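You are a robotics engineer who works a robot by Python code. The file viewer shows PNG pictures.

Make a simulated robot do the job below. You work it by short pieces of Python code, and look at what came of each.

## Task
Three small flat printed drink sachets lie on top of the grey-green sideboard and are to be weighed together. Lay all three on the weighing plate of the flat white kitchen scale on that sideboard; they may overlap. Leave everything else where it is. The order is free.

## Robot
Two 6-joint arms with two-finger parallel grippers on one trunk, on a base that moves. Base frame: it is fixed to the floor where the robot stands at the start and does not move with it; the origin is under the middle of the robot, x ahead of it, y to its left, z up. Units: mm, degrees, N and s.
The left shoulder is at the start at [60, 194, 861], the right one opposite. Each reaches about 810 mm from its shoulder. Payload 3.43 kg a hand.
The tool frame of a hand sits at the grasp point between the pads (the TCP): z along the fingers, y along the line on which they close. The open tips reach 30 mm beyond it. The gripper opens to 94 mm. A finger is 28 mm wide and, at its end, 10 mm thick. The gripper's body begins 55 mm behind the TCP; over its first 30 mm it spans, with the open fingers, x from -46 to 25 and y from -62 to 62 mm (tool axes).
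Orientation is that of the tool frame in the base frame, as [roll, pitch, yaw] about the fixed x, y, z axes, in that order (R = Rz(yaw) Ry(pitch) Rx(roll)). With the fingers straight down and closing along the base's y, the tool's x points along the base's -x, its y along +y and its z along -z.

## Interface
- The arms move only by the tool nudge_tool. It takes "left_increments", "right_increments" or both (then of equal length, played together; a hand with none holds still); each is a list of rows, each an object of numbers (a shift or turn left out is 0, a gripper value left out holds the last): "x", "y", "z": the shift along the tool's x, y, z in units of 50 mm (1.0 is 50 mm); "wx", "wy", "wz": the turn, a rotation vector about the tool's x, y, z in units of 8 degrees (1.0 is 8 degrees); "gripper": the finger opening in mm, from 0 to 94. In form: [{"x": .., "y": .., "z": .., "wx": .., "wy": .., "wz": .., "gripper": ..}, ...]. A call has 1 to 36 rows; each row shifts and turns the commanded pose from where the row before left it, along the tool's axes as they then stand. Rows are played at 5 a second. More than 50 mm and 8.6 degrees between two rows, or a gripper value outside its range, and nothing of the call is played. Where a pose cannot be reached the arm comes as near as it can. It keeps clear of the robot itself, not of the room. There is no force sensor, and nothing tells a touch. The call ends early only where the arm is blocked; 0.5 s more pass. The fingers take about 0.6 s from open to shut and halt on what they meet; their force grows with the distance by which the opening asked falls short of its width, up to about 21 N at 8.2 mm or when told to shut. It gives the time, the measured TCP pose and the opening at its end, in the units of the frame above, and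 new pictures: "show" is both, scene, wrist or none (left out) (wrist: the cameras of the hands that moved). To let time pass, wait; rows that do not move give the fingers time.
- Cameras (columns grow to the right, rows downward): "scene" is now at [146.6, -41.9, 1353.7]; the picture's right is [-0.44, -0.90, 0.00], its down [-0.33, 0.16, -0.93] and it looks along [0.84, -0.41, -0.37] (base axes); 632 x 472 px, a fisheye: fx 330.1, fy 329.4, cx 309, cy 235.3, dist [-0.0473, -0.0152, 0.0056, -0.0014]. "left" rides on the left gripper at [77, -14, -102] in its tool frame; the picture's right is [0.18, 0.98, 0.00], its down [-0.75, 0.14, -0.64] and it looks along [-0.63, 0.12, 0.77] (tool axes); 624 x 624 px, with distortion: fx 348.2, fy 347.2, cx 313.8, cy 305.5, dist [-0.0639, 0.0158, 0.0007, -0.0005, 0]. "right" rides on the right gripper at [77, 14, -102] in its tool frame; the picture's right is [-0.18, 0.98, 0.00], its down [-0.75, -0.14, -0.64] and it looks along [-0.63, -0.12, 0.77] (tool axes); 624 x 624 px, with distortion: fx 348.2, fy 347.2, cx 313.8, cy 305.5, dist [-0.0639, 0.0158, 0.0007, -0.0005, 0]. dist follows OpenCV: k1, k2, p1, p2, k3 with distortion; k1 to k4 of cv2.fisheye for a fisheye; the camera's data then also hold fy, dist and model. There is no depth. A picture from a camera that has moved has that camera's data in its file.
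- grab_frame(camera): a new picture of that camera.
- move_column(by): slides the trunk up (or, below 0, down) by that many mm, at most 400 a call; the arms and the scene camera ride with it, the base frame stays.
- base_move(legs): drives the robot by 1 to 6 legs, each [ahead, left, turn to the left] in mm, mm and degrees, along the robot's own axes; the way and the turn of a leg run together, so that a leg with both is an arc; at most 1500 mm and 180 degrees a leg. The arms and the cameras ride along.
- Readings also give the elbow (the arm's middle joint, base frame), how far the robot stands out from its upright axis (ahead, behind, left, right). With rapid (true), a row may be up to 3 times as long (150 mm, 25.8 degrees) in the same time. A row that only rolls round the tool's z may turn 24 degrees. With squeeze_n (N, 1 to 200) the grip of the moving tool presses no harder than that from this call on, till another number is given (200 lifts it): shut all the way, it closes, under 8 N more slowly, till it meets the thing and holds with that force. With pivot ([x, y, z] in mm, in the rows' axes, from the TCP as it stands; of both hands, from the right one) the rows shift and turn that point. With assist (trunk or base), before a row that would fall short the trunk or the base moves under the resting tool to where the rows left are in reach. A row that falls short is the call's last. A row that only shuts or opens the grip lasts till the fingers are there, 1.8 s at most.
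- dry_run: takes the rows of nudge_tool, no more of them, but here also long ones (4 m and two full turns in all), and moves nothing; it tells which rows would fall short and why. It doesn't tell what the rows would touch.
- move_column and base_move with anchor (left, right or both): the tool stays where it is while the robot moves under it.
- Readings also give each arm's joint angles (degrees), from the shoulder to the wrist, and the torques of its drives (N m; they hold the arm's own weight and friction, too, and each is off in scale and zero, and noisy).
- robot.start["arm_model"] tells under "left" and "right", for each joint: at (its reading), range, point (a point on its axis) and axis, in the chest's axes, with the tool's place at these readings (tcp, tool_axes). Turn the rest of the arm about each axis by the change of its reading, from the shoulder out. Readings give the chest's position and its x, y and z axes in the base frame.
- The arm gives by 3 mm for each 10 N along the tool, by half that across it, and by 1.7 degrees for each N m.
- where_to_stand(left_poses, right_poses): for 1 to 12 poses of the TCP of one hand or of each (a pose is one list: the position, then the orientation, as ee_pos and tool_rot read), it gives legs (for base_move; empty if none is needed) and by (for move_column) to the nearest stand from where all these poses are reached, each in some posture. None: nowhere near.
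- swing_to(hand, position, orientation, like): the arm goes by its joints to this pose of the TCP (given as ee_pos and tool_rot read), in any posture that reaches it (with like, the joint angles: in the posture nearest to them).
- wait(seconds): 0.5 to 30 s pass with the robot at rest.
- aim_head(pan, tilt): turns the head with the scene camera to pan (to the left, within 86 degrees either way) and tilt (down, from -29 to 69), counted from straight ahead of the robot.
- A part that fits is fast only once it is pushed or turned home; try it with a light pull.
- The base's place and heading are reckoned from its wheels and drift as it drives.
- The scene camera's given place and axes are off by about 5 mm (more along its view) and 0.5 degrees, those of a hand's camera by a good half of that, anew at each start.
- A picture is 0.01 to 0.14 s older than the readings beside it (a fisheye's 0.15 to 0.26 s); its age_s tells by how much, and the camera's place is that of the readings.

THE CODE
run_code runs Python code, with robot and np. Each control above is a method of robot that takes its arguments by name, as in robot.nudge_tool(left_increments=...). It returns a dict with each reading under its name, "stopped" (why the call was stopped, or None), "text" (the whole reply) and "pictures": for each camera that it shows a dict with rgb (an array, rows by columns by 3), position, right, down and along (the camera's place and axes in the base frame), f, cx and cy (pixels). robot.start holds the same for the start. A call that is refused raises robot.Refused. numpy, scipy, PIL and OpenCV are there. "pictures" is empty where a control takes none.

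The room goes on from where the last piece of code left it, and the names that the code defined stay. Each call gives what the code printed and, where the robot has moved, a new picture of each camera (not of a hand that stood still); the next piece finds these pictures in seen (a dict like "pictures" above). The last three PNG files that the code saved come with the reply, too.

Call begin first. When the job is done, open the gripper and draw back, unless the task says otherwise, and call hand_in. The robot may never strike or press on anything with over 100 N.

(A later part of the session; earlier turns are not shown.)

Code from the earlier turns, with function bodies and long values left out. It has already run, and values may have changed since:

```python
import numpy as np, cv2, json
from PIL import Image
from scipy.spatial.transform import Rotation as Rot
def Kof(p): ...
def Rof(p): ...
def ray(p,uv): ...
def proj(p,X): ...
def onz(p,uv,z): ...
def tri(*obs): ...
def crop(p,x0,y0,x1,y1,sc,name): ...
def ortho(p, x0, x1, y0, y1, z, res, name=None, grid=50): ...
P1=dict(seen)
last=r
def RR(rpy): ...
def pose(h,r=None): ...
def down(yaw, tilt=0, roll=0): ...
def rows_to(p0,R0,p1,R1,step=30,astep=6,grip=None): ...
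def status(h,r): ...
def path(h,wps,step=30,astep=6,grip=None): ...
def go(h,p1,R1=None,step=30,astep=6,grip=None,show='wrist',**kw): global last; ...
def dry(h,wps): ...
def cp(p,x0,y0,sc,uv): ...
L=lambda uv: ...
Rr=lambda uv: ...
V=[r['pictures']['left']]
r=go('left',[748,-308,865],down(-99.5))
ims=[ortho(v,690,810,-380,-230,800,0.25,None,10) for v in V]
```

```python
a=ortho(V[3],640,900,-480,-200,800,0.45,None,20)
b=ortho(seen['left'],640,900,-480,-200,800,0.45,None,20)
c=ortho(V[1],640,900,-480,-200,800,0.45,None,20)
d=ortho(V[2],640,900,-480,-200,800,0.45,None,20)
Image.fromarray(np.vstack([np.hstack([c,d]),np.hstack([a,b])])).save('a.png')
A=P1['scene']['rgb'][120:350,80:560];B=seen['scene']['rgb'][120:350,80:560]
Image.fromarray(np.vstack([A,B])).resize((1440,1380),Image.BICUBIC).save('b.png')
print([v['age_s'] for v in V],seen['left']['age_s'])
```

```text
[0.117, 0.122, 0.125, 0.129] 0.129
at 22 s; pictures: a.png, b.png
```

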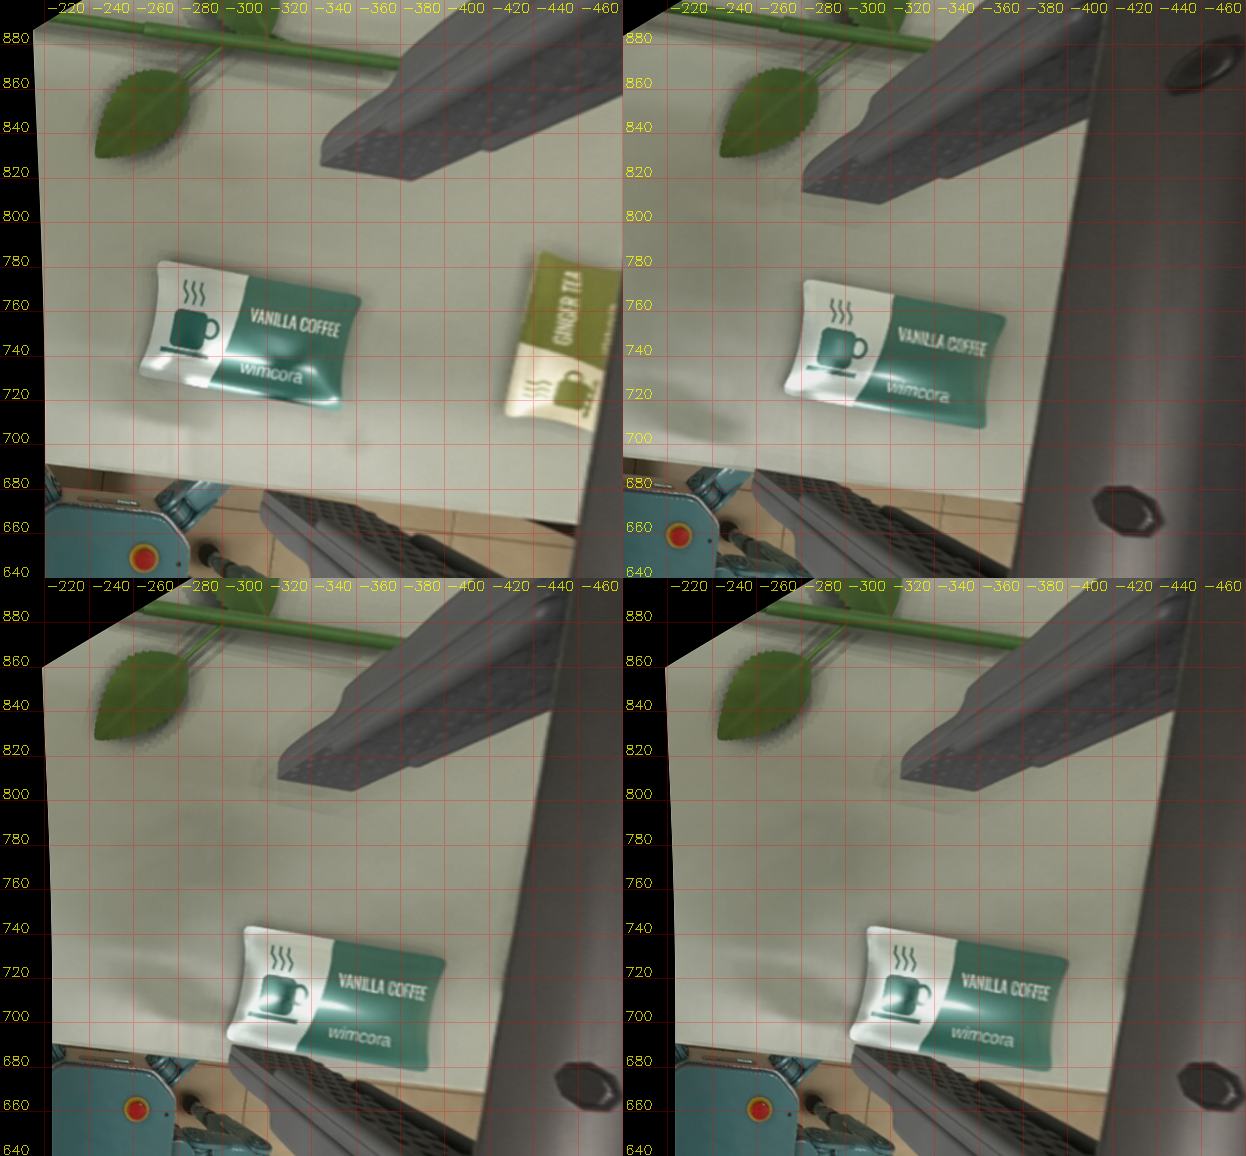

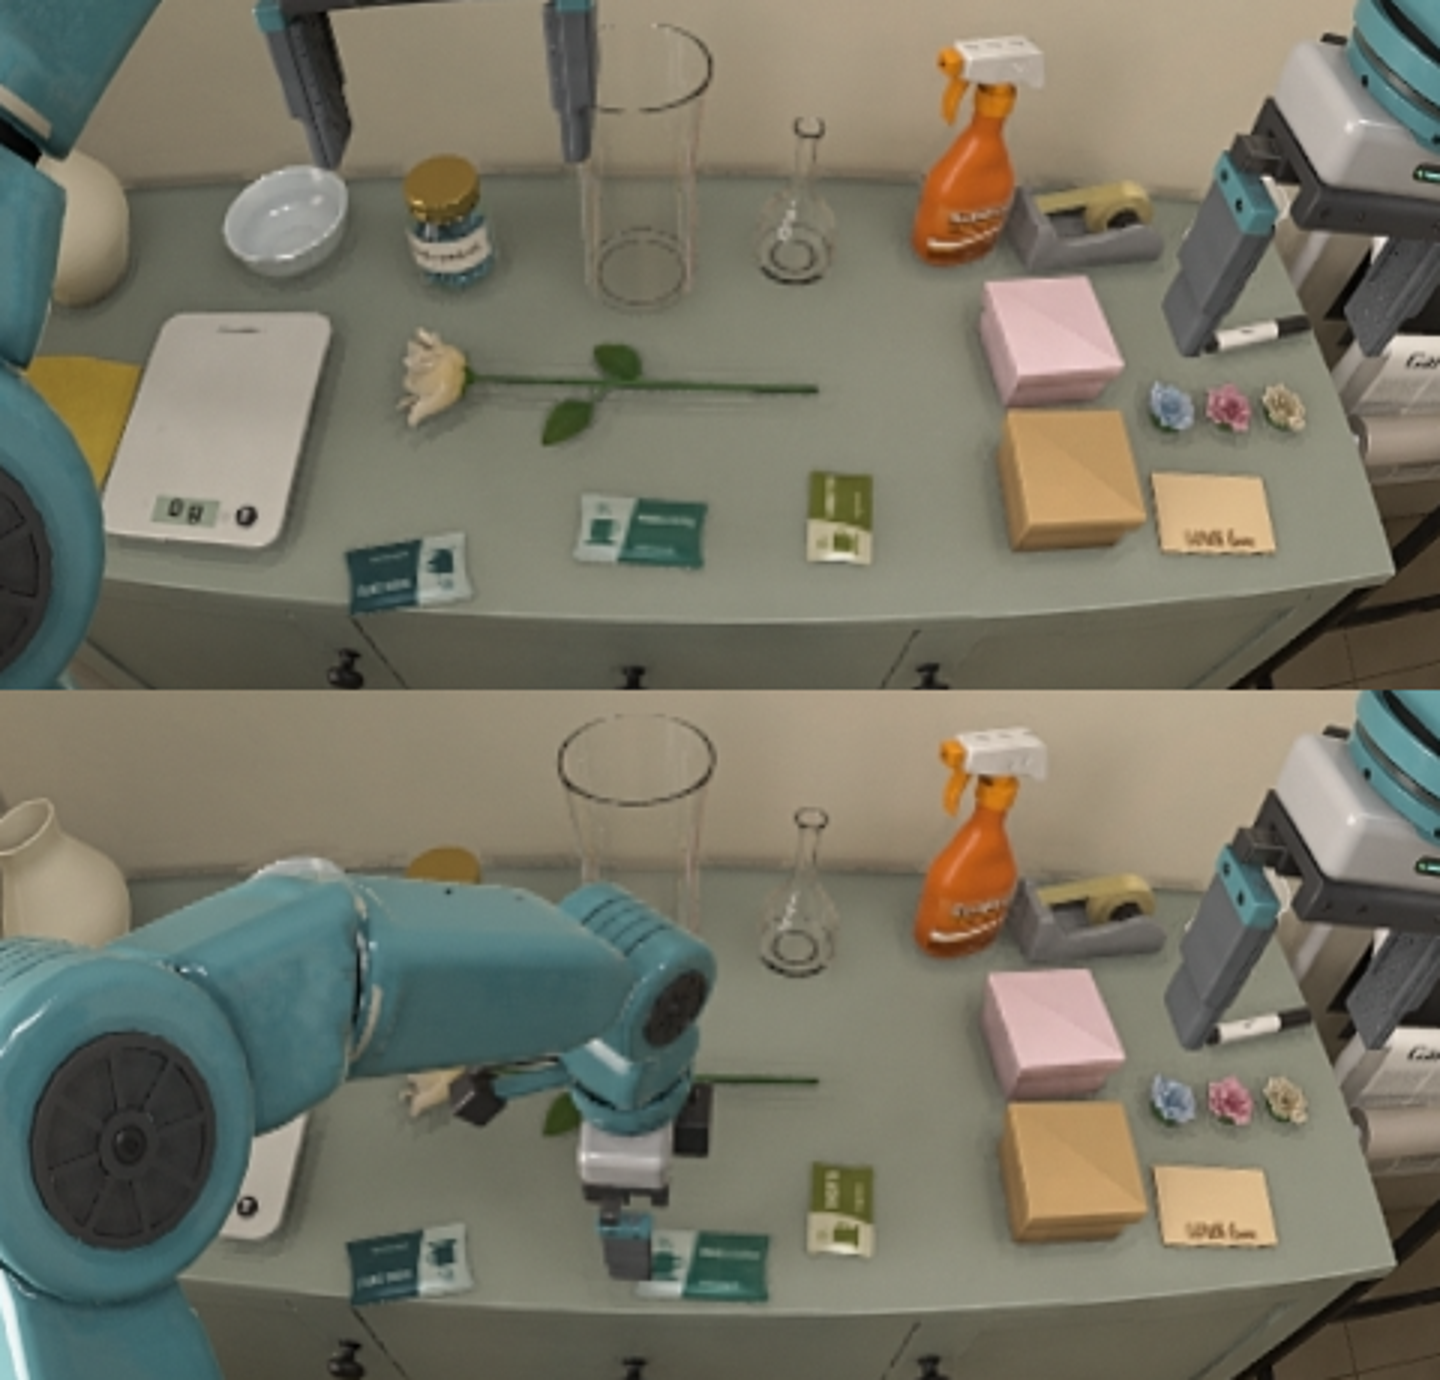

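```python
last=robot.wait(seconds=1.5)
f=robot.grab_frame(camera='left')['pictures']['left']
a=ortho(V[3],660,780,-420,-270,800,0.25,None,10)
b=ortho(f,660,780,-420,-270,800,0.25,None,10)
Image.fromarray(np.hstack([a,b])).save('a.png')
```

```text
at 23 s; pictures: scene, a.png
```

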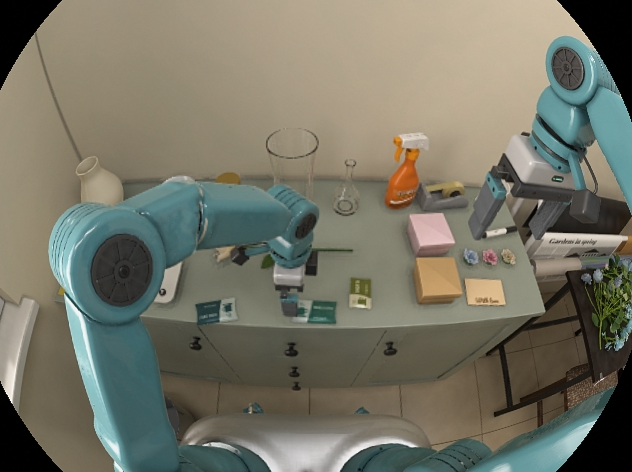

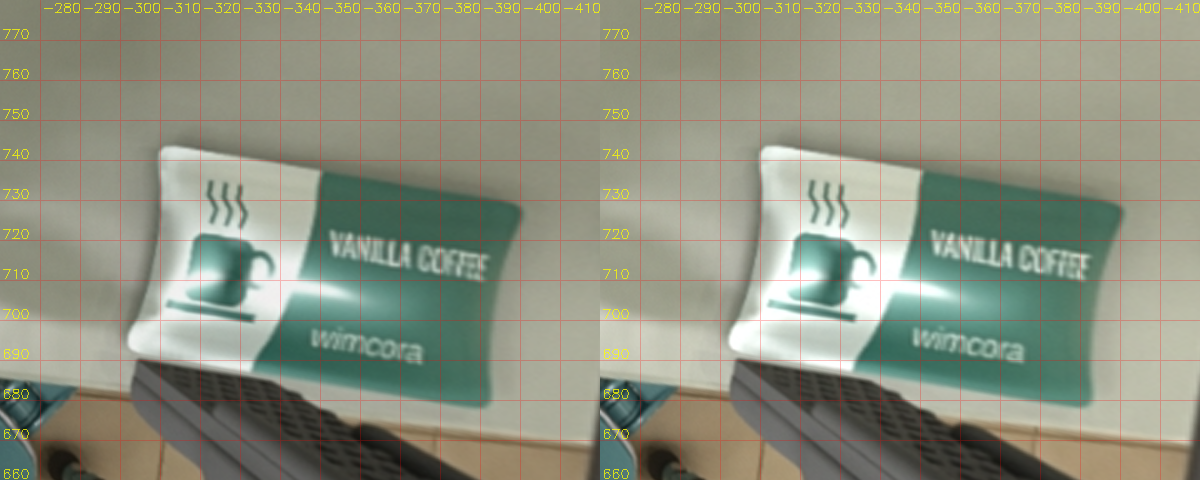

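```python
r=go('left',[711,-365,868],down(-99.1)); V.append(r['pictures']['left'])
a=ortho(f,660,780,-420,-270,800,0.25,None,10)
b=ortho(V[-1],660,780,-420,-270,800,0.25,None,10)
Image.fromarray(np.hstack([a,b])).save('a.png')
def match_height(p,q,X,half=8,zs=np.arange(790,816,0.5)):
    out=[]
    for z in zs:
        A=cv2.cvtColor(ortho(p,X[0]-half,X[0]+half,X[1]-half,X[1]+half,z,0.25,None,0),cv2.COLOR_RGB2GRAY).astype(np.float32)
        B=cv2.cvtColor(ortho(q,X[0]-half-4,X[0]+half+4,X[1]-half-4,X[1]+half+4,z,0.25,None,0),cv2.COLOR_RGB2GRAY).astype(np.float32)
        m=cv2.matchTemplate(B,A,cv2.TM_CCOEFF_NORMED);_,v,_,loc=cv2.minMaxLoc(m)
        out.append((z,v,(loc[0]-16)*.25,(loc[1]-16)*.25))
    out=[o for o in out if o[1]>0.6]
    return min(out,key=lambda o:np.hypot(o[2],o[3])) if out else None
for X in [(743,-310),(729,-400),(678,-392),(712,-325),(715,-365),(695,-360),(737,-350),(828,-243)]:
    print(X,match_height(f,V[-1],X))
```

```text
left pos [709.2, -364.3, 869.6] rot [180.0, 0.1, 80.9] w 93.9 stopped None t 24.5
   q [-34.3, 42.3, 0.0, 100.7, -21.5, 50.7, -43.2] tau [-4.64, -9.76, -0.32, -4.71, 0.13, -0.19, 0.0] chest [294.0, -286.5, 981.3]
(743, -310) (np.float64(803.5), 0.9417538046836853, 0.0, -0.25)
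(729, -400) (np.float64(802.5), 0.9846848249435425, 0.5, -0.5)
(678, -392) (np.float64(809.5), 0.9304689764976501, 3.0, 2.0)
(712, -325) (np.float64(806.5), 0.7177569270133972, 0.0, -0.25)
(715, -365) (np.float64(806.5), 0.9282487630844116, 0.25, -0.25)
(695, -360) None
(737, -350) (np.float64(804.5), 0.9739599823951721, 0.0, -0.25)
(828, -243) None
at 25 s; pictures: scene, left, a.png
```

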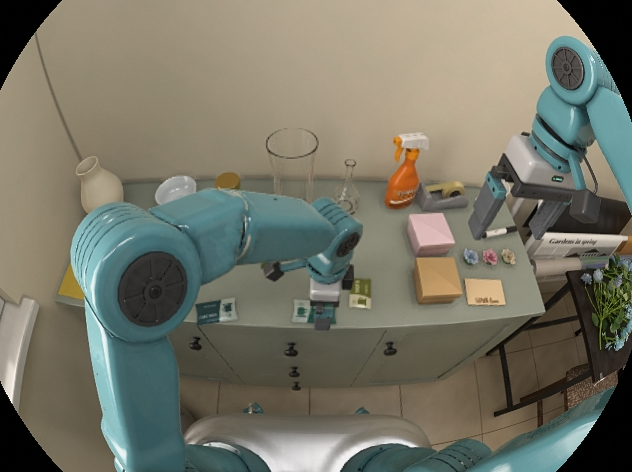

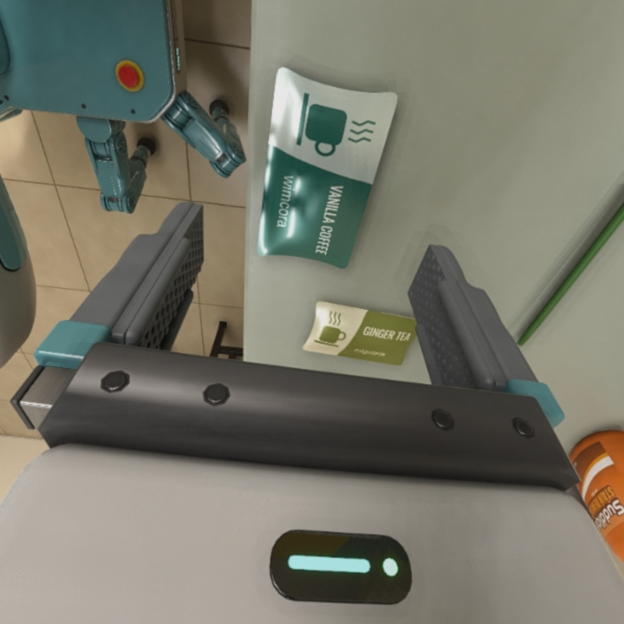

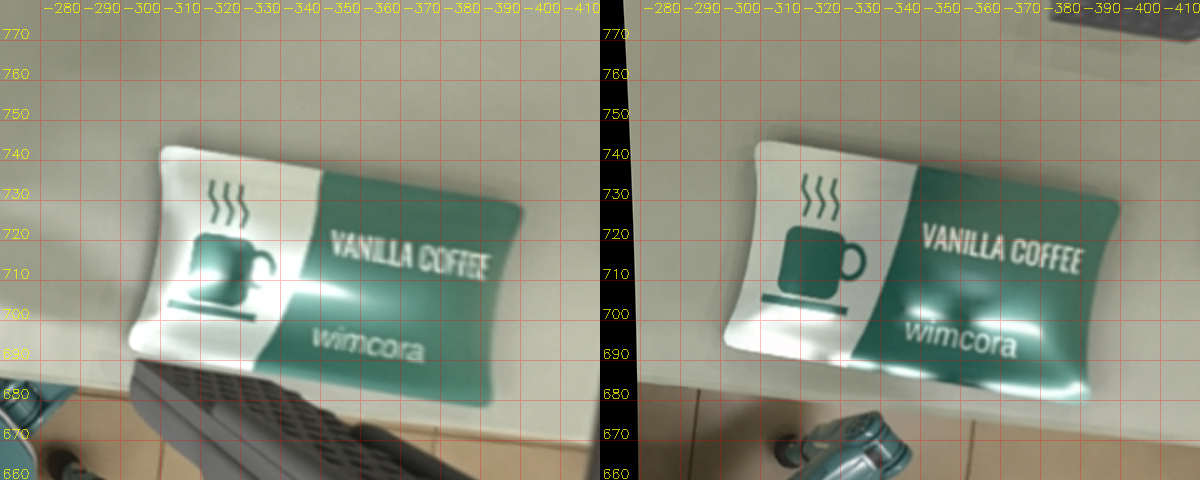

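```python
def nud(h,d=(0,0,0),grip=None,n=1,show='none',**kw):
    global last
    p,R=pose(h); t=R.inv().apply(np.array(d,float))/50/n
    row=dict(x=float(t[0]),y=float(t[1]),z=float(t[2]))
    if grip is not None: row['gripper']=float(grip)
    last=robot.nudge_tool(**{h+'_increments':[row]*n},show=show,**kw); return last
r=go('left',[785,-365,860],down(-99.1),grip=30)
r=go('left',[785,-365,838],down(-99.1),step=10)
z0=r['left_ee_pos'][2]
for i in range(12):
    r=nud('left',(0,0,-1))
    z=r['left_ee_pos'][2]
    print(i,round(z0-i-1,1),r['left_ee_pos'],r['left_tool_rot'],r['left_joint torques'],r['stopped'])
    if z-(z0-i-1)>1.6 or r['stopped']: break
```

```text
left pos [787.4, -364.6, 859.0] rot [180.0, 0.1, 80.9] w 30.3 stopped None t 25.6
   q [-28.3, 51.3, 0.0, 82.6, -20.9, 57.7, -51.8] tau [-6.34, -12.9, -0.11, -4.46, -0.06, -0.15, 0.12] chest [293.8, -287.1, 981.3]
left pos [783.9, -365.5, 837.4] rot [179.9, 0.1, 80.9] w 30.3 stopped None t 26.7
   q [-27.8, 52.8, 0.0, 84.4, -22.0, 54.4, -50.7] tau [-5.86, -12.57, -0.21, -4.47, 0.04, -0.09, 0.05] chest [294.0, -286.9, 981.3]
0 836.4 [784.8, -365.4, 835.6] [179.9, 0.1, 80.9] [-5.77, -12.34, -0.23, -4.42, 0.01, -0.09, 0.07] None
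1 835.4 [783.7, -365.8, 835.7] [179.9, 0.1, 80.9] [-5.74, -12.01, -0.16, -4.25, 0.01, -0.15, 0.09] None
2 834.4 [784.3, -365.4, 834.8] [179.9, 0.1, 80.9] [-5.59, -12.32, -0.45, -4.24, 0.0, -0.13, 0.09] None
3 833.4 [782.8, -365.1, 833.4] [179.9, 0.1, 80.9] [-5.59, -12.06, -0.37, -4.3, -0.04, -0.16, 0.08] None
4 832.4 [783.6, -365.7, 831.6] [179.9, 0.1, 80.9] [-5.6, -12.15, -0.32, -4.37, -0.02, -0.16, 0.1] None
5 831.4 [783.6, -366.2, 831.5] [179.9, 0.1, 80.9] [-5.61, -12.24, -0.25, -4.2, -0.05, -0.16, 0.11] None
6 830.4 [783.5, -365.2, 830.7] [179.9, 0.1, 80.9] [-5.73, -12.08, -0.29, -4.29, -0.03, -0.18, 0.11] None
7 829.4 [783.5, -365.1, 830.6] [179.9, 0.1, 80.9] [-5.87, -12.68, -0.2, -4.38, 0.04, -0.06, 0.07] None
8 828.4 [783.6, -365.2, 830.2] [179.9, 0.1, 80.9] [-5.37, -10.96, -0.31, -4.47, 0.1, -0.02, 0.0] None
at 31 s; pictures: scene, left
```

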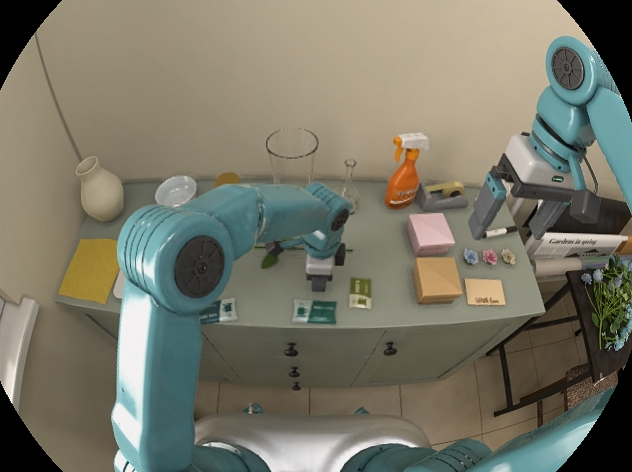

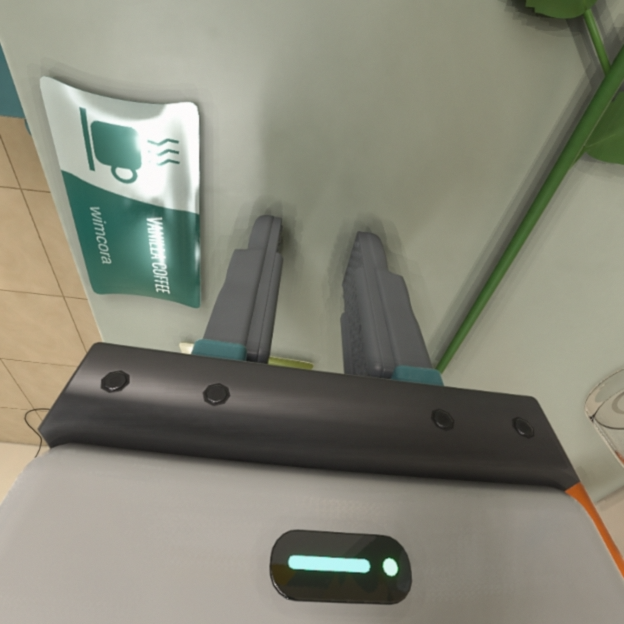

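```python
r=nud('left',(0,0,-1)); print(r['left_ee_pos'],r['left_joint torques'])
r=nud('left',(0,0,25),n=2); print(r['left_ee_pos'],r['left_joint torques'])
r=go('left',[711.5,-350.5,850],down(-99.1),grip=72,step=20)
ortho(r['pictures']['left'],660,780,-420,-270,803,0.15,'a.png',10)
```

```text
[783.6, -365.2, 830.2] [-5.13, -9.67, -0.15, -3.62, 0.05, -0.22, 0.04]
[783.4, -365.2, 852.8] [-6.04, -12.44, -0.22, -5.0, 0.1, 0.02, 0.03]
left pos [713.5, -352.3, 849.8] rot [179.8, 0.0, 80.9] w 72.3 stopped None t 33.8
   q [-32.1, 42.8, 0.0, 103.4, -23.5, 47.0, -43.0] tau [-4.62, -9.98, -0.01, -4.37, 0.14, 0.03, 0.02] chest [295.5, -287.1, 980.3]
at 34 s; pictures: scene, left, a.png
```

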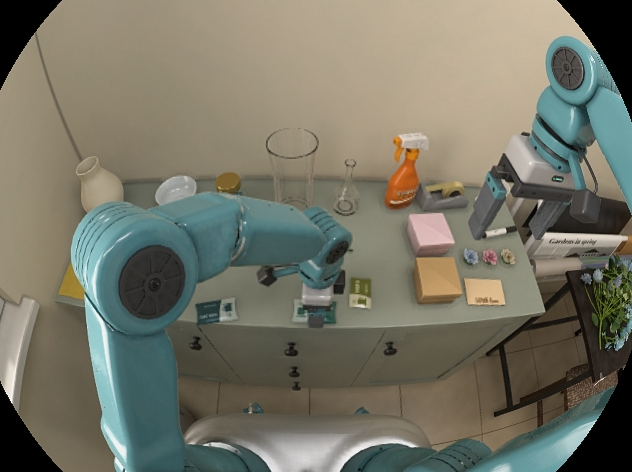

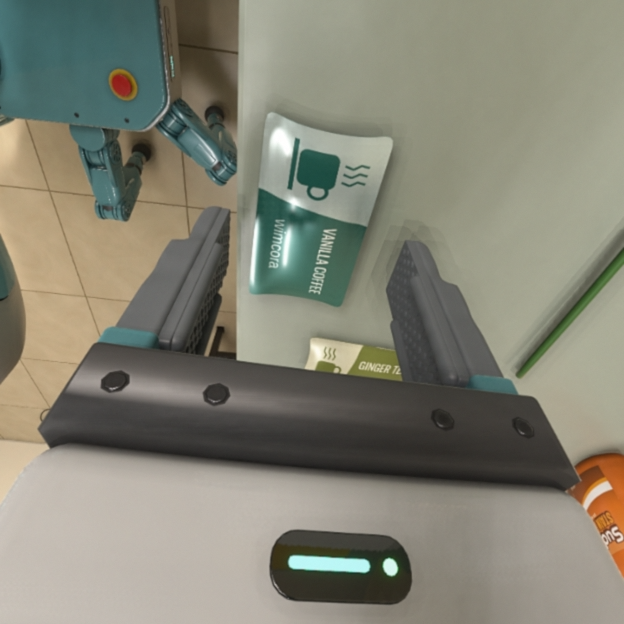

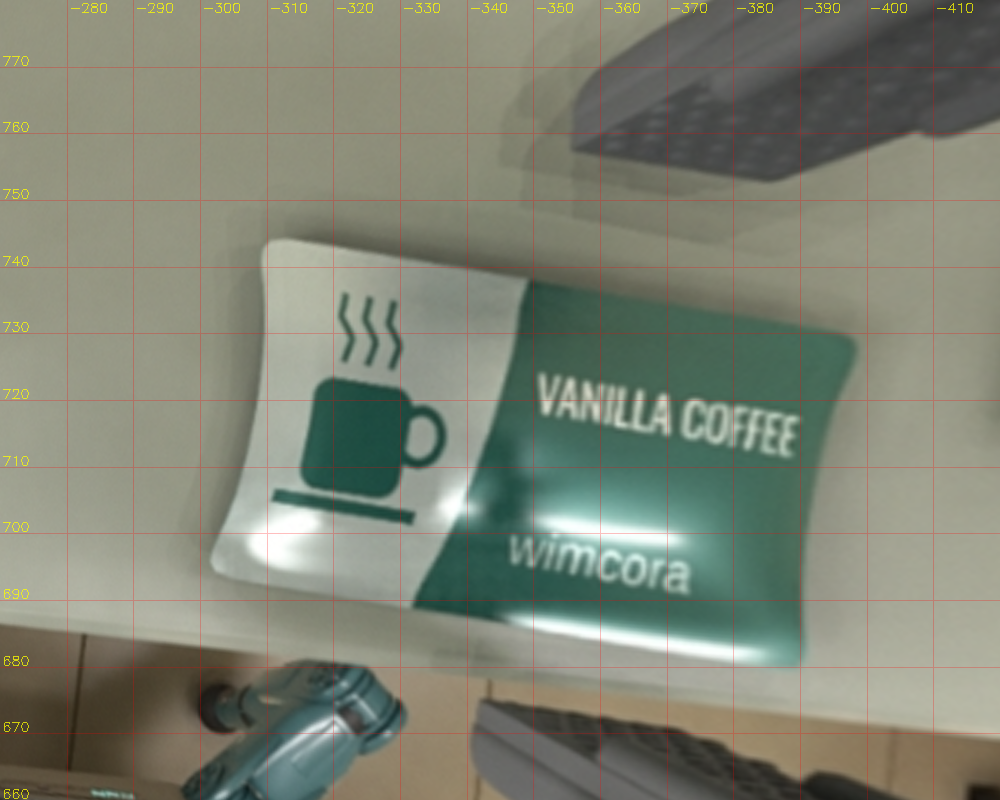

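```python
def settle(h,target,tol=0.9,maxit=2):
    for i in range(maxit):
        p,R=pose(h); e=np.array(target)-p
        if np.abs(e).max()<tol: break
        nud(h,e*0.8)
    status(h,last)
r=go('left',[712,-350,838],down(-99.2),step=8)
settle('left',[712,-350,836])
p,_=pose('left')
r=nud('left',(0,0,831.4-p[2]),n=2,show='wrist'); status('left',r)
ortho(r['pictures']['left'],660,780,-420,-270,802,0.15,'a.png',10)
```

```text
left pos [710.3, -349.0, 837.9] rot [179.8, 0.0, 80.9] w 72.3 stopped None t 34.6
   q [-31.5, 43.7, 0.0, 104.8, -24.6, 44.9, -42.2] tau [-5.25, -10.42, -0.21, -3.67, 0.01, -0.11, 0.08] chest [294.5, -287.0, 981.0]
left pos [711.8, -349.4, 836.1] rot [179.9, 0.0, 80.9] w 72.3 stopped None t 35.6
   q [-31.4, 43.9, 0.0, 104.6, -24.6, 44.9, -42.3] tau [-4.79, -10.69, -0.32, -3.74, -0.03, -0.16, 0.08] chest [294.8, -287.1, 981.0]
left pos [711.5, -348.4, 832.3] rot [179.9, 0.0, 80.9] w 72.3 stopped None t 36.3
   q [-31.2, 44.5, 0.0, 104.7, -25.0, 44.3, -42.0] tau [-4.84, -10.34, -0.25, -3.75, 0.0, -0.15, 0.09] chest [294.6, -287.0, 981.0]
at 36 s; pictures: scene, left, a.png
```

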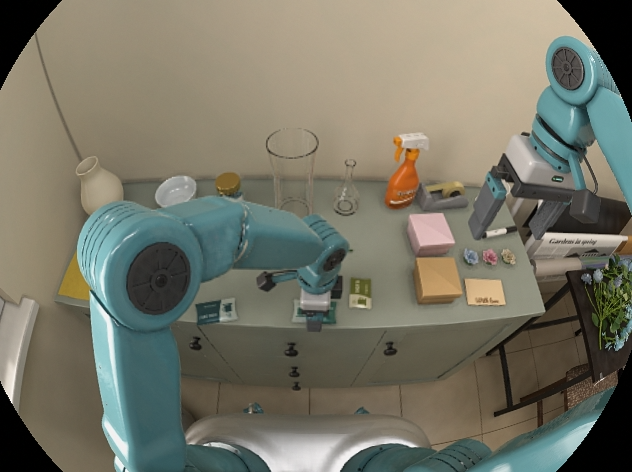

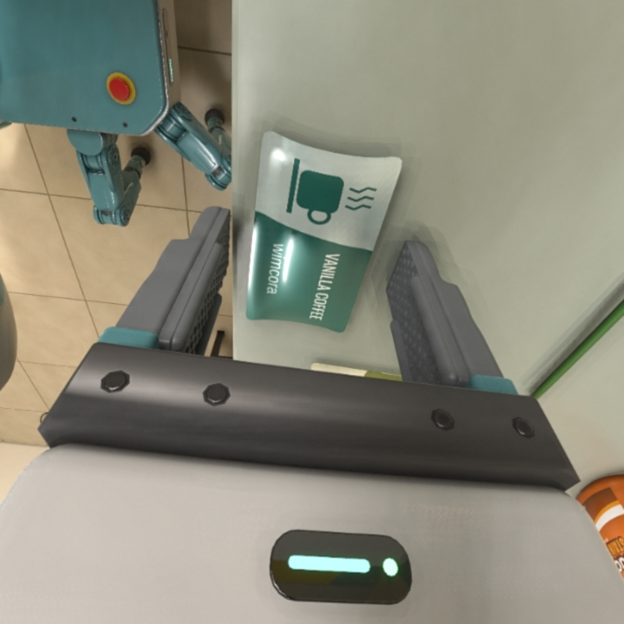

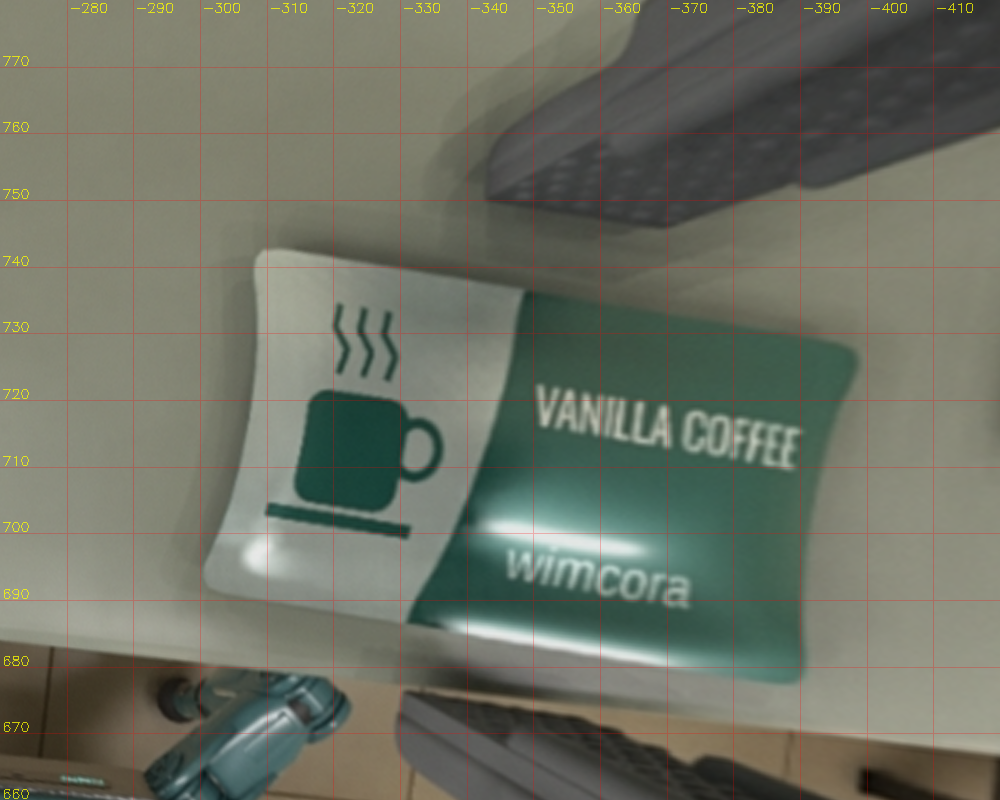

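```python
r=nud('left',(-1.5,0,-0.9)); status('left',r)
r=nud('left',grip=58); status('left',r)
r=nud('left',grip=40,squeeze_n=7); status('left',r)
r=nud('left',n=3,show='wrist'); status('left',r)
```

```text
left pos [710.8, -348.3, 829.1] rot [179.9, 0.0, 80.9] w 72.3 stopped None t 36.8
   q [-31.3, 44.4, 0.0, 105.2, -25.1, 43.8, -41.6] tau [-5.08, -10.25, -0.13, -3.77, -0.02, -0.14, 0.09] chest [294.6, -287.0, 981.0]
left pos [710.8, -348.7, 829.1] rot [179.9, -0.5, 80.8] w 58.2 stopped None t 37.4
   q [-31.5, 44.6, 0.0, 104.9, -25.5, 44.3, -41.2] tau [-5.01, -10.44, -0.13, -4.21, 0.03, -0.03, 0.04] chest [294.7, -287.0, 981.0]
left pos [710.8, -348.6, 829.1] rot [179.9, -0.5, 80.8] w 51.8 stopped None t 38.4
   q [-31.5, 44.6, 0.0, 104.9, -25.5, 44.4, -41.1] tau [-5.37, -10.29, -0.39, -3.84, 0.03, -0.05, 0.07] chest [294.7, -286.9, 981.0]
left pos [710.7, -348.7, 829.1] rot [179.9, -0.5, 80.8] w 51.8 stopped None t 39.1
   q [-31.5, 44.6, 0.0, 104.9, -25.5, 44.4, -41.1] tau [-5.09, -10.38, -0.2, -3.87, 0.05, -0.05, 0.08] chest [294.7, -287.0, 981.0]
at 39 s; pictures: scene, left
```

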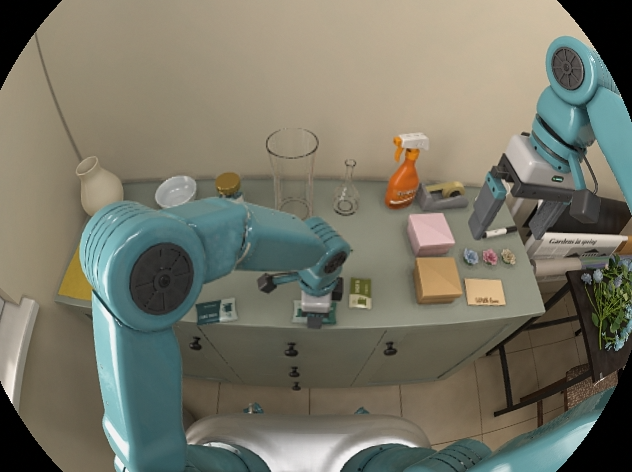

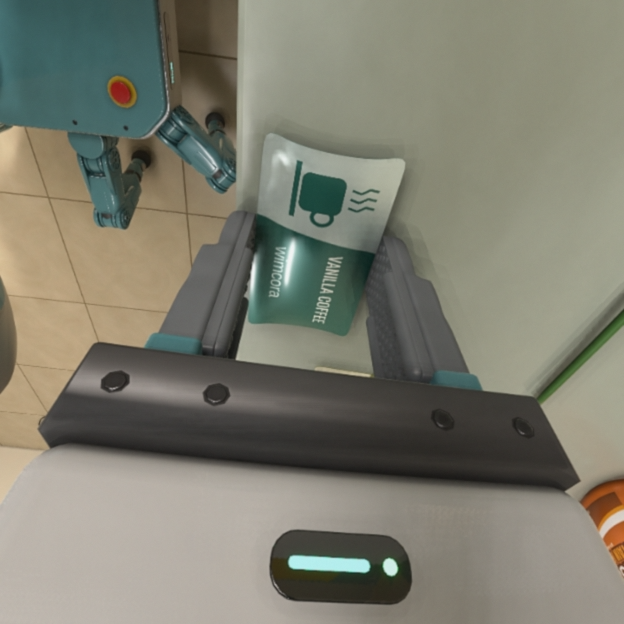

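```python
g0=last['pictures']['left']
r=nud('left',(0,0,6),n=3); status('left',r)
r=nud('left',(4,0,16),n=3,show='wrist'); status('left',r)
Image.fromarray(np.hstack([g0['rgb'][100:380,160:480],r['pictures']['left']['rgb'][100:380,160:480]])).resize((1280,560),Image.BICUBIC).save('a.png')
```

```text
left pos [711.4, -348.2, 835.9] rot [179.9, -0.5, 80.8] w 51.8 stopped None t 40.0
   q [-31.8, 43.9, 0.0, 104.7, -25.0, 45.2, -41.6] tau [-5.44, -10.79, -0.22, -4.23, 0.09, 0.02, 0.02] chest [294.7, -287.0, 981.0]
left pos [713.9, -348.5, 853.5] rot [179.8, -0.5, 80.8] w 51.8 stopped None t 40.9
   q [-32.0, 42.4, 0.0, 103.2, -23.7, 48.0, -43.1] tau [-4.44, -10.64, -0.16, -4.03, 0.06, -0.01, 0.01] chest [294.6, -287.0, 981.0]
at 41 s; pictures: scene, left, a.png
```

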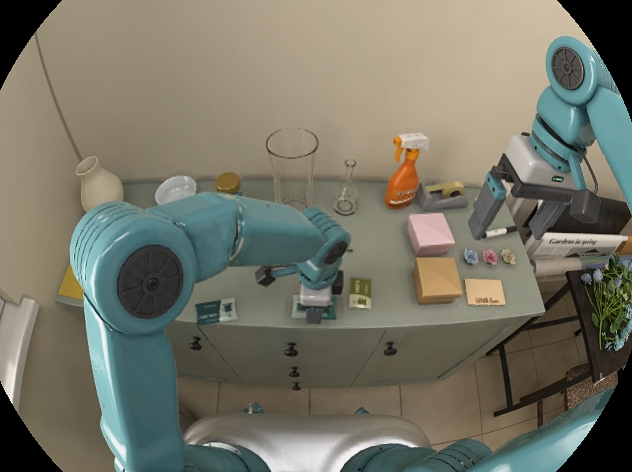

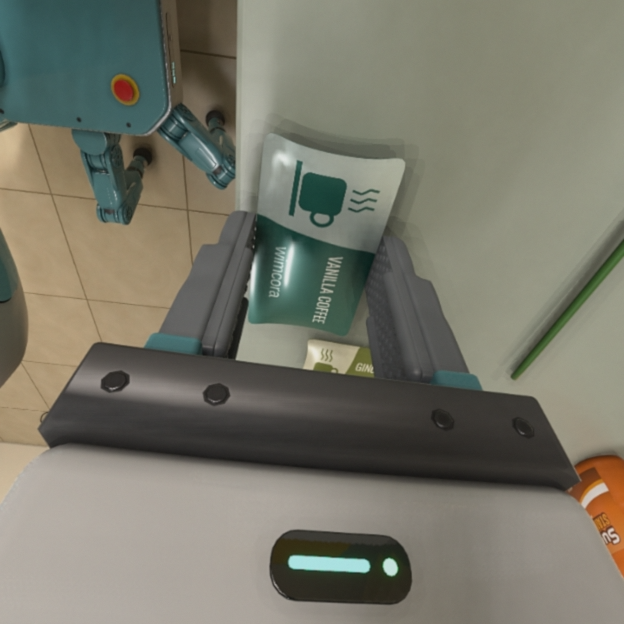

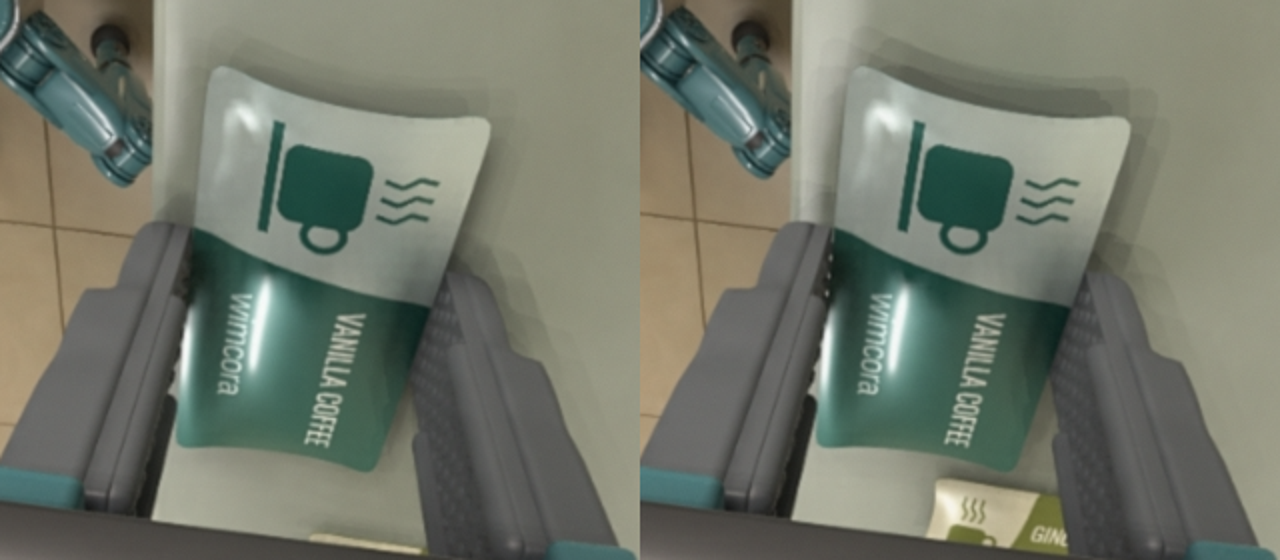

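```python
r=go('left',[760,-340,930],down(-99),step=20)
r=go('left',[800,-100,935],down(-98),step=25)
r=go('left',[850,-10,935],down(-97),step=25); W=[r['pictures']['left']]
r=go('left',[860,90,935],down(-97),step=25); W.append(r['pictures']['left'])
Image.fromarray(W[0]['rgb']).save('a.png')
```

```text
left pos [759.4, -340.2, 930.9] rot [-179.6, 0.1, 80.9] w 51.8 stopped None t 42.2
   q [-30.2, 40.0, 0.0, 88.0, -19.0, 64.1, -52.8] tau [-5.36, -10.4, -0.41, -5.02, 0.0, -0.12, 0.09] chest [294.6, -286.9, 981.0]
left pos [800.2, -98.3, 932.8] rot [179.8, 0.1, 81.9] w 51.8 stopped None t 44.7
   q [-1.3, 24.3, 0.0, 96.1, -22.6, 61.7, -79.7] tau [-5.37, -9.08, -0.28, -5.02, 0.04, -0.02, 0.09] chest [294.4, -287.2, 981.0]
left pos [849.9, -11.2, 934.7] rot [180.0, 0.0, 83.4] w 51.8 stopped None t 46.3
   q [9.2, 30.9, 0.0, 78.3, -21.4, 68.9, -92.4] tau [-6.0, -11.91, -0.3, -4.88, -0.07, -0.21, 0.1] chest [294.6, -287.2, 981.0]
left pos [860.0, 90.4, 934.5] rot [180.0, 0.0, 82.9] w 51.8 stopped None t 47.8
   q [20.1, 35.1, 0.0, 64.0, -19.6, 74.7, -107.1] tau [-6.04, -13.2, -0.21, -5.08, -0.09, -0.17, 0.08] chest [294.5, -287.3, 981.0]
at 48 s; pictures: scene, left, a.png
```

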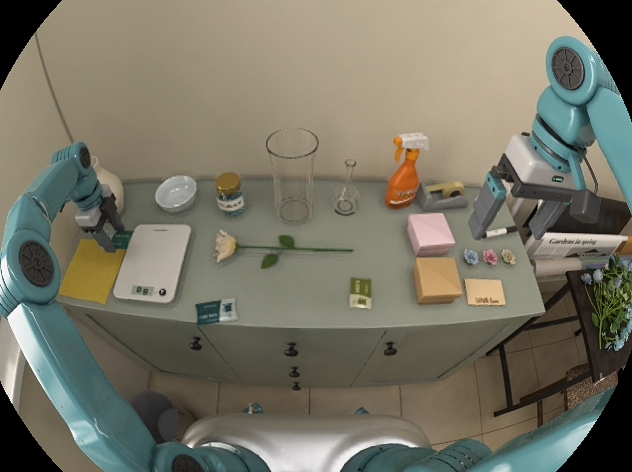

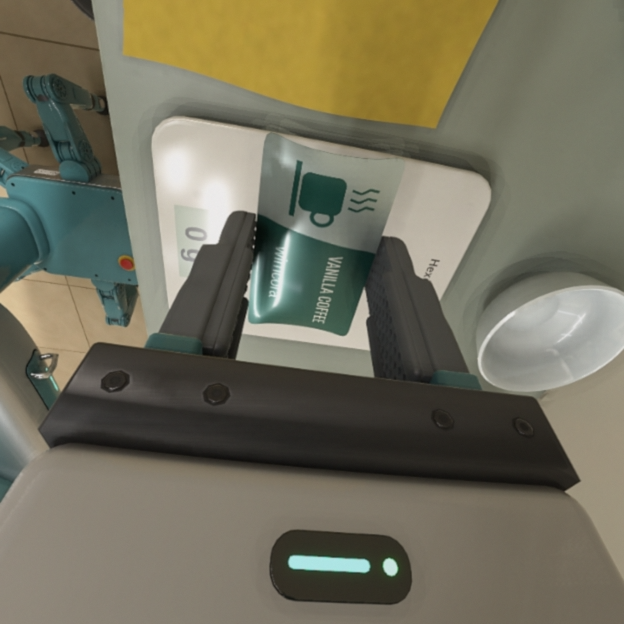

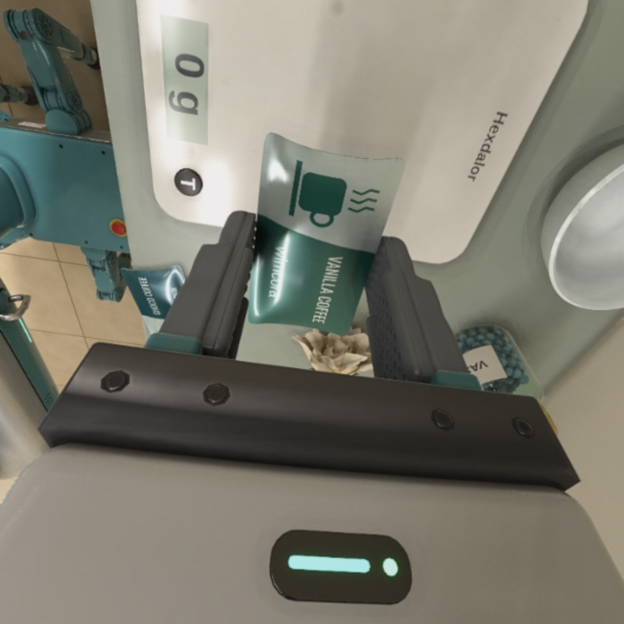

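```python
print(tri((W[0],(162,14)),(W[1],(174,205))))
print(tri((W[0],(189,65)),(W[1],(195,233))))
print(tri((W[0],(501,115)),(W[1],(435,261))))
X=tri((W[0],(189,65)),(W[1],(195,233)))[0]; print(match_height(W[0],W[1],X,8,np.arange(805,835,.5)))
X=tri((W[0],(501,115)),(W[1],(435,261)))[0]; print(match_height(W[0],W[1],X,8,np.arange(805,835,.5)))
a=ortho(W[0],720,1000,-80,160,818,0.4,None,20);b=ortho(W[1],720,1000,-80,160,818,0.4,None,20);c=ortho(P1['left'],720,1000,-80,160,818,0.4,None,20)
Image.fromarray(np.hstack([a,b,c])).save('a.png')
```

```text
(array([769.5,  67.8, 817.6]), [0.7, 0.7])
(array([779.6,  46.3, 815.6]), [0.5, 0.5])
(array([955.3,  35.2, 818.2]), [0.4, 0.4])
(np.float64(816.0), 0.7621175646781921, 0.0, 1.0)
(np.float64(818.5), 0.9678017497062683, -0.5, 1.25)
at 48 s; pictures: a.png
```

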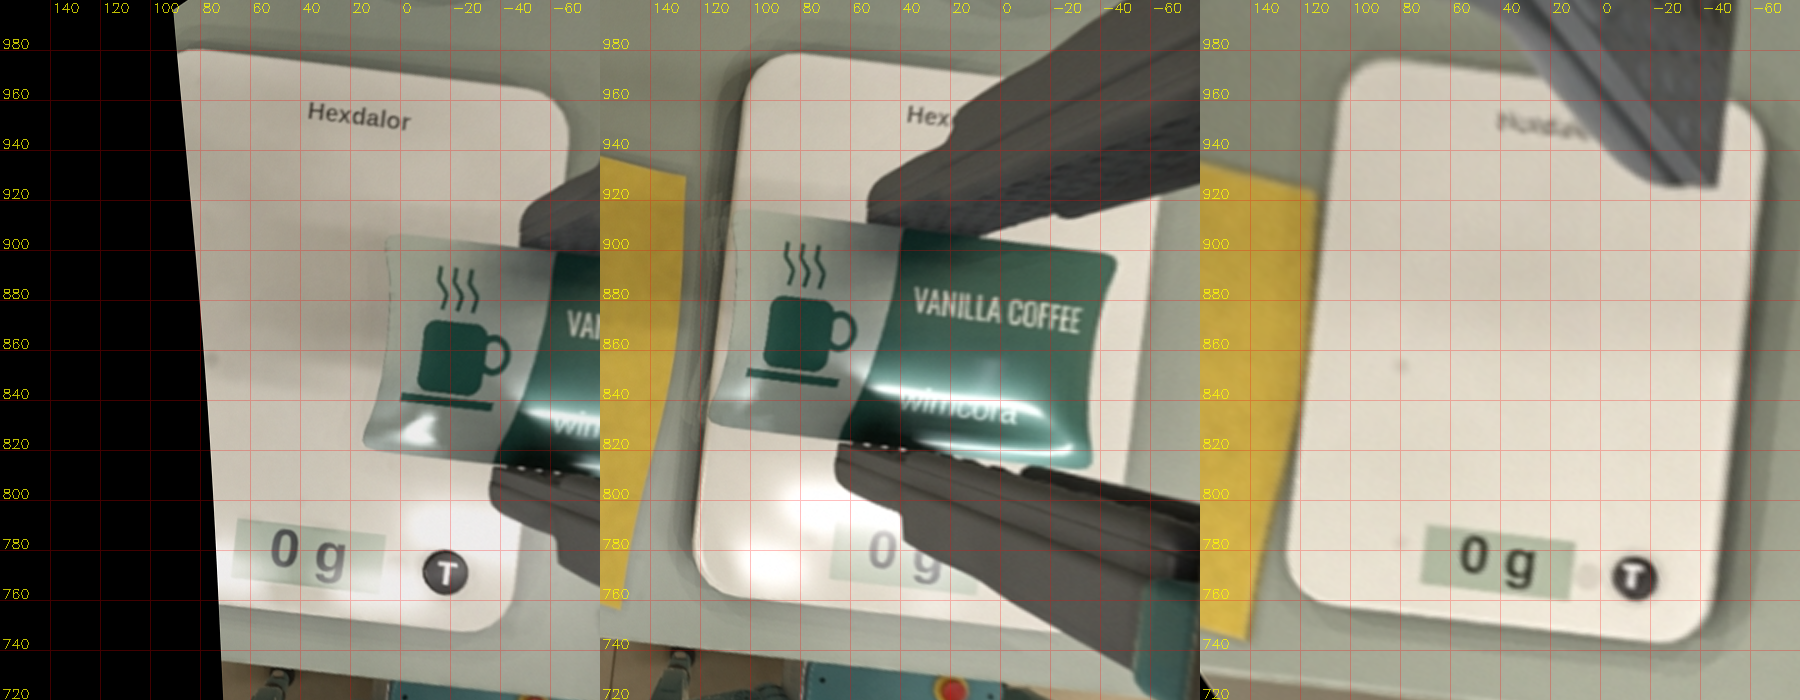

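```python
a_=np.radians(-6.2); eu=np.array([np.cos(a_),np.sin(a_),0]); ev=np.array([-np.sin(a_),np.cos(a_),0]); SC=np.array([862,28,0.])
def S(u,v,z): return SC+u*eu+v*ev+np.array([0,0,z])
print('vase',tri((P1['left'],(598,387)),(seen['scene'],(87,164))))
dry('left',[(S(55,22,900),down(-96.2)),(S(55,22,845),down(-96.2))])
r=go('left',S(55,22,900),down(-96.2),step=20)
r=go('left',S(55,22,858),down(-96.2),step=10)
settle('left',S(55,22,853))
```

```text
vase (array([1043.1,  204.8, 1002.2]), [8.4, 8.4])
every row is in reach
left pos [920.1, 44.2, 899.8] rot [-179.8, -0.2, 83.4] w 51.8 stopped None t 49.3
   q [15.3, 49.4, 0.0, 47.0, -19.9, 78.9, -102.8] tau [-6.42, -14.88, -0.3, -4.94, 0.07, -0.18, 0.08] chest [294.6, -286.8, 981.0]
left pos [916.8, 43.7, 859.5] rot [179.7, 0.4, 83.9] w 51.8 stopped None t 50.8
   q [17.0, 50.3, 0.0, 53.0, -19.7, 71.5, -101.7] tau [-6.67, -14.92, -0.44, -5.11, 0.06, -0.07, 0.07] chest [294.7, -287.2, 981.0]
left pos [919.2, 42.7, 852.0] rot [179.7, 0.4, 83.8] w 51.8 stopped None t 51.8
   q [17.1, 50.9, 0.0, 52.9, -19.8, 71.1, -101.6] tau [-6.81, -14.85, -0.3, -5.03, -0.03, -0.16, 0.1] chest [294.9, -287.0, 981.0]
at 52 s; pictures: scene, left
```

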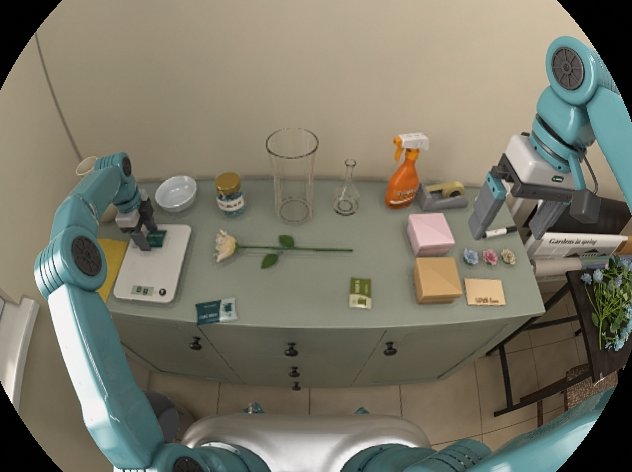

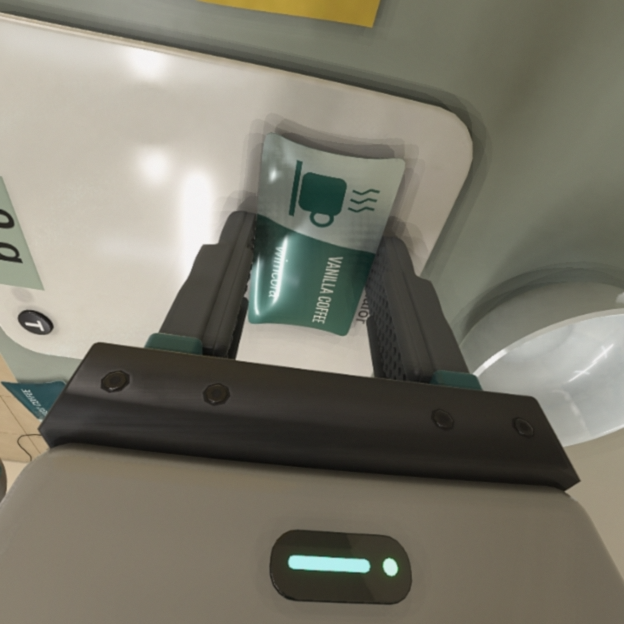

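```python
ims=[]
for d in (-2,-1.2,-1.0):
    r=nud('left',(0,0,d),show='wrist'); status('left',r)
    ims.append(ortho(r['pictures']['left'],750,810,-40,90,818,0.25,None,0))
Image.fromarray(np.vstack(ims)).save('a.png')
```

```text
left pos [918.5, 42.9, 851.1] rot [179.7, 0.4, 83.8] w 51.8 stopped None t 52.3
   q [17.1, 51.0, 0.0, 53.2, -19.8, 70.7, -101.6] tau [-6.31, -14.25, -0.32, -4.84, 0.02, -0.16, 0.05] chest [294.8, -286.9, 981.0]
left pos [918.2, 42.9, 849.0] rot [179.6, 0.4, 83.8] w 51.8 stopped None t 52.8
   q [17.1, 51.0, 0.0, 53.3, -19.8, 70.6, -101.5] tau [-6.5, -14.57, -0.18, -5.11, 0.02, -0.1, 0.05] chest [294.8, -286.9, 981.0]
left pos [919.0, 42.0, 848.9] rot [179.6, 0.4, 83.8] w 51.8 stopped None t 53.2
   q [17.2, 51.0, 0.0, 53.4, -19.9, 70.4, -101.5] tau [-6.48, -13.95, -0.19, -5.05, -0.02, -0.01, 0.08] chest [294.7, -287.0, 981.0]
at 53 s; pictures: scene, left, a.png
```

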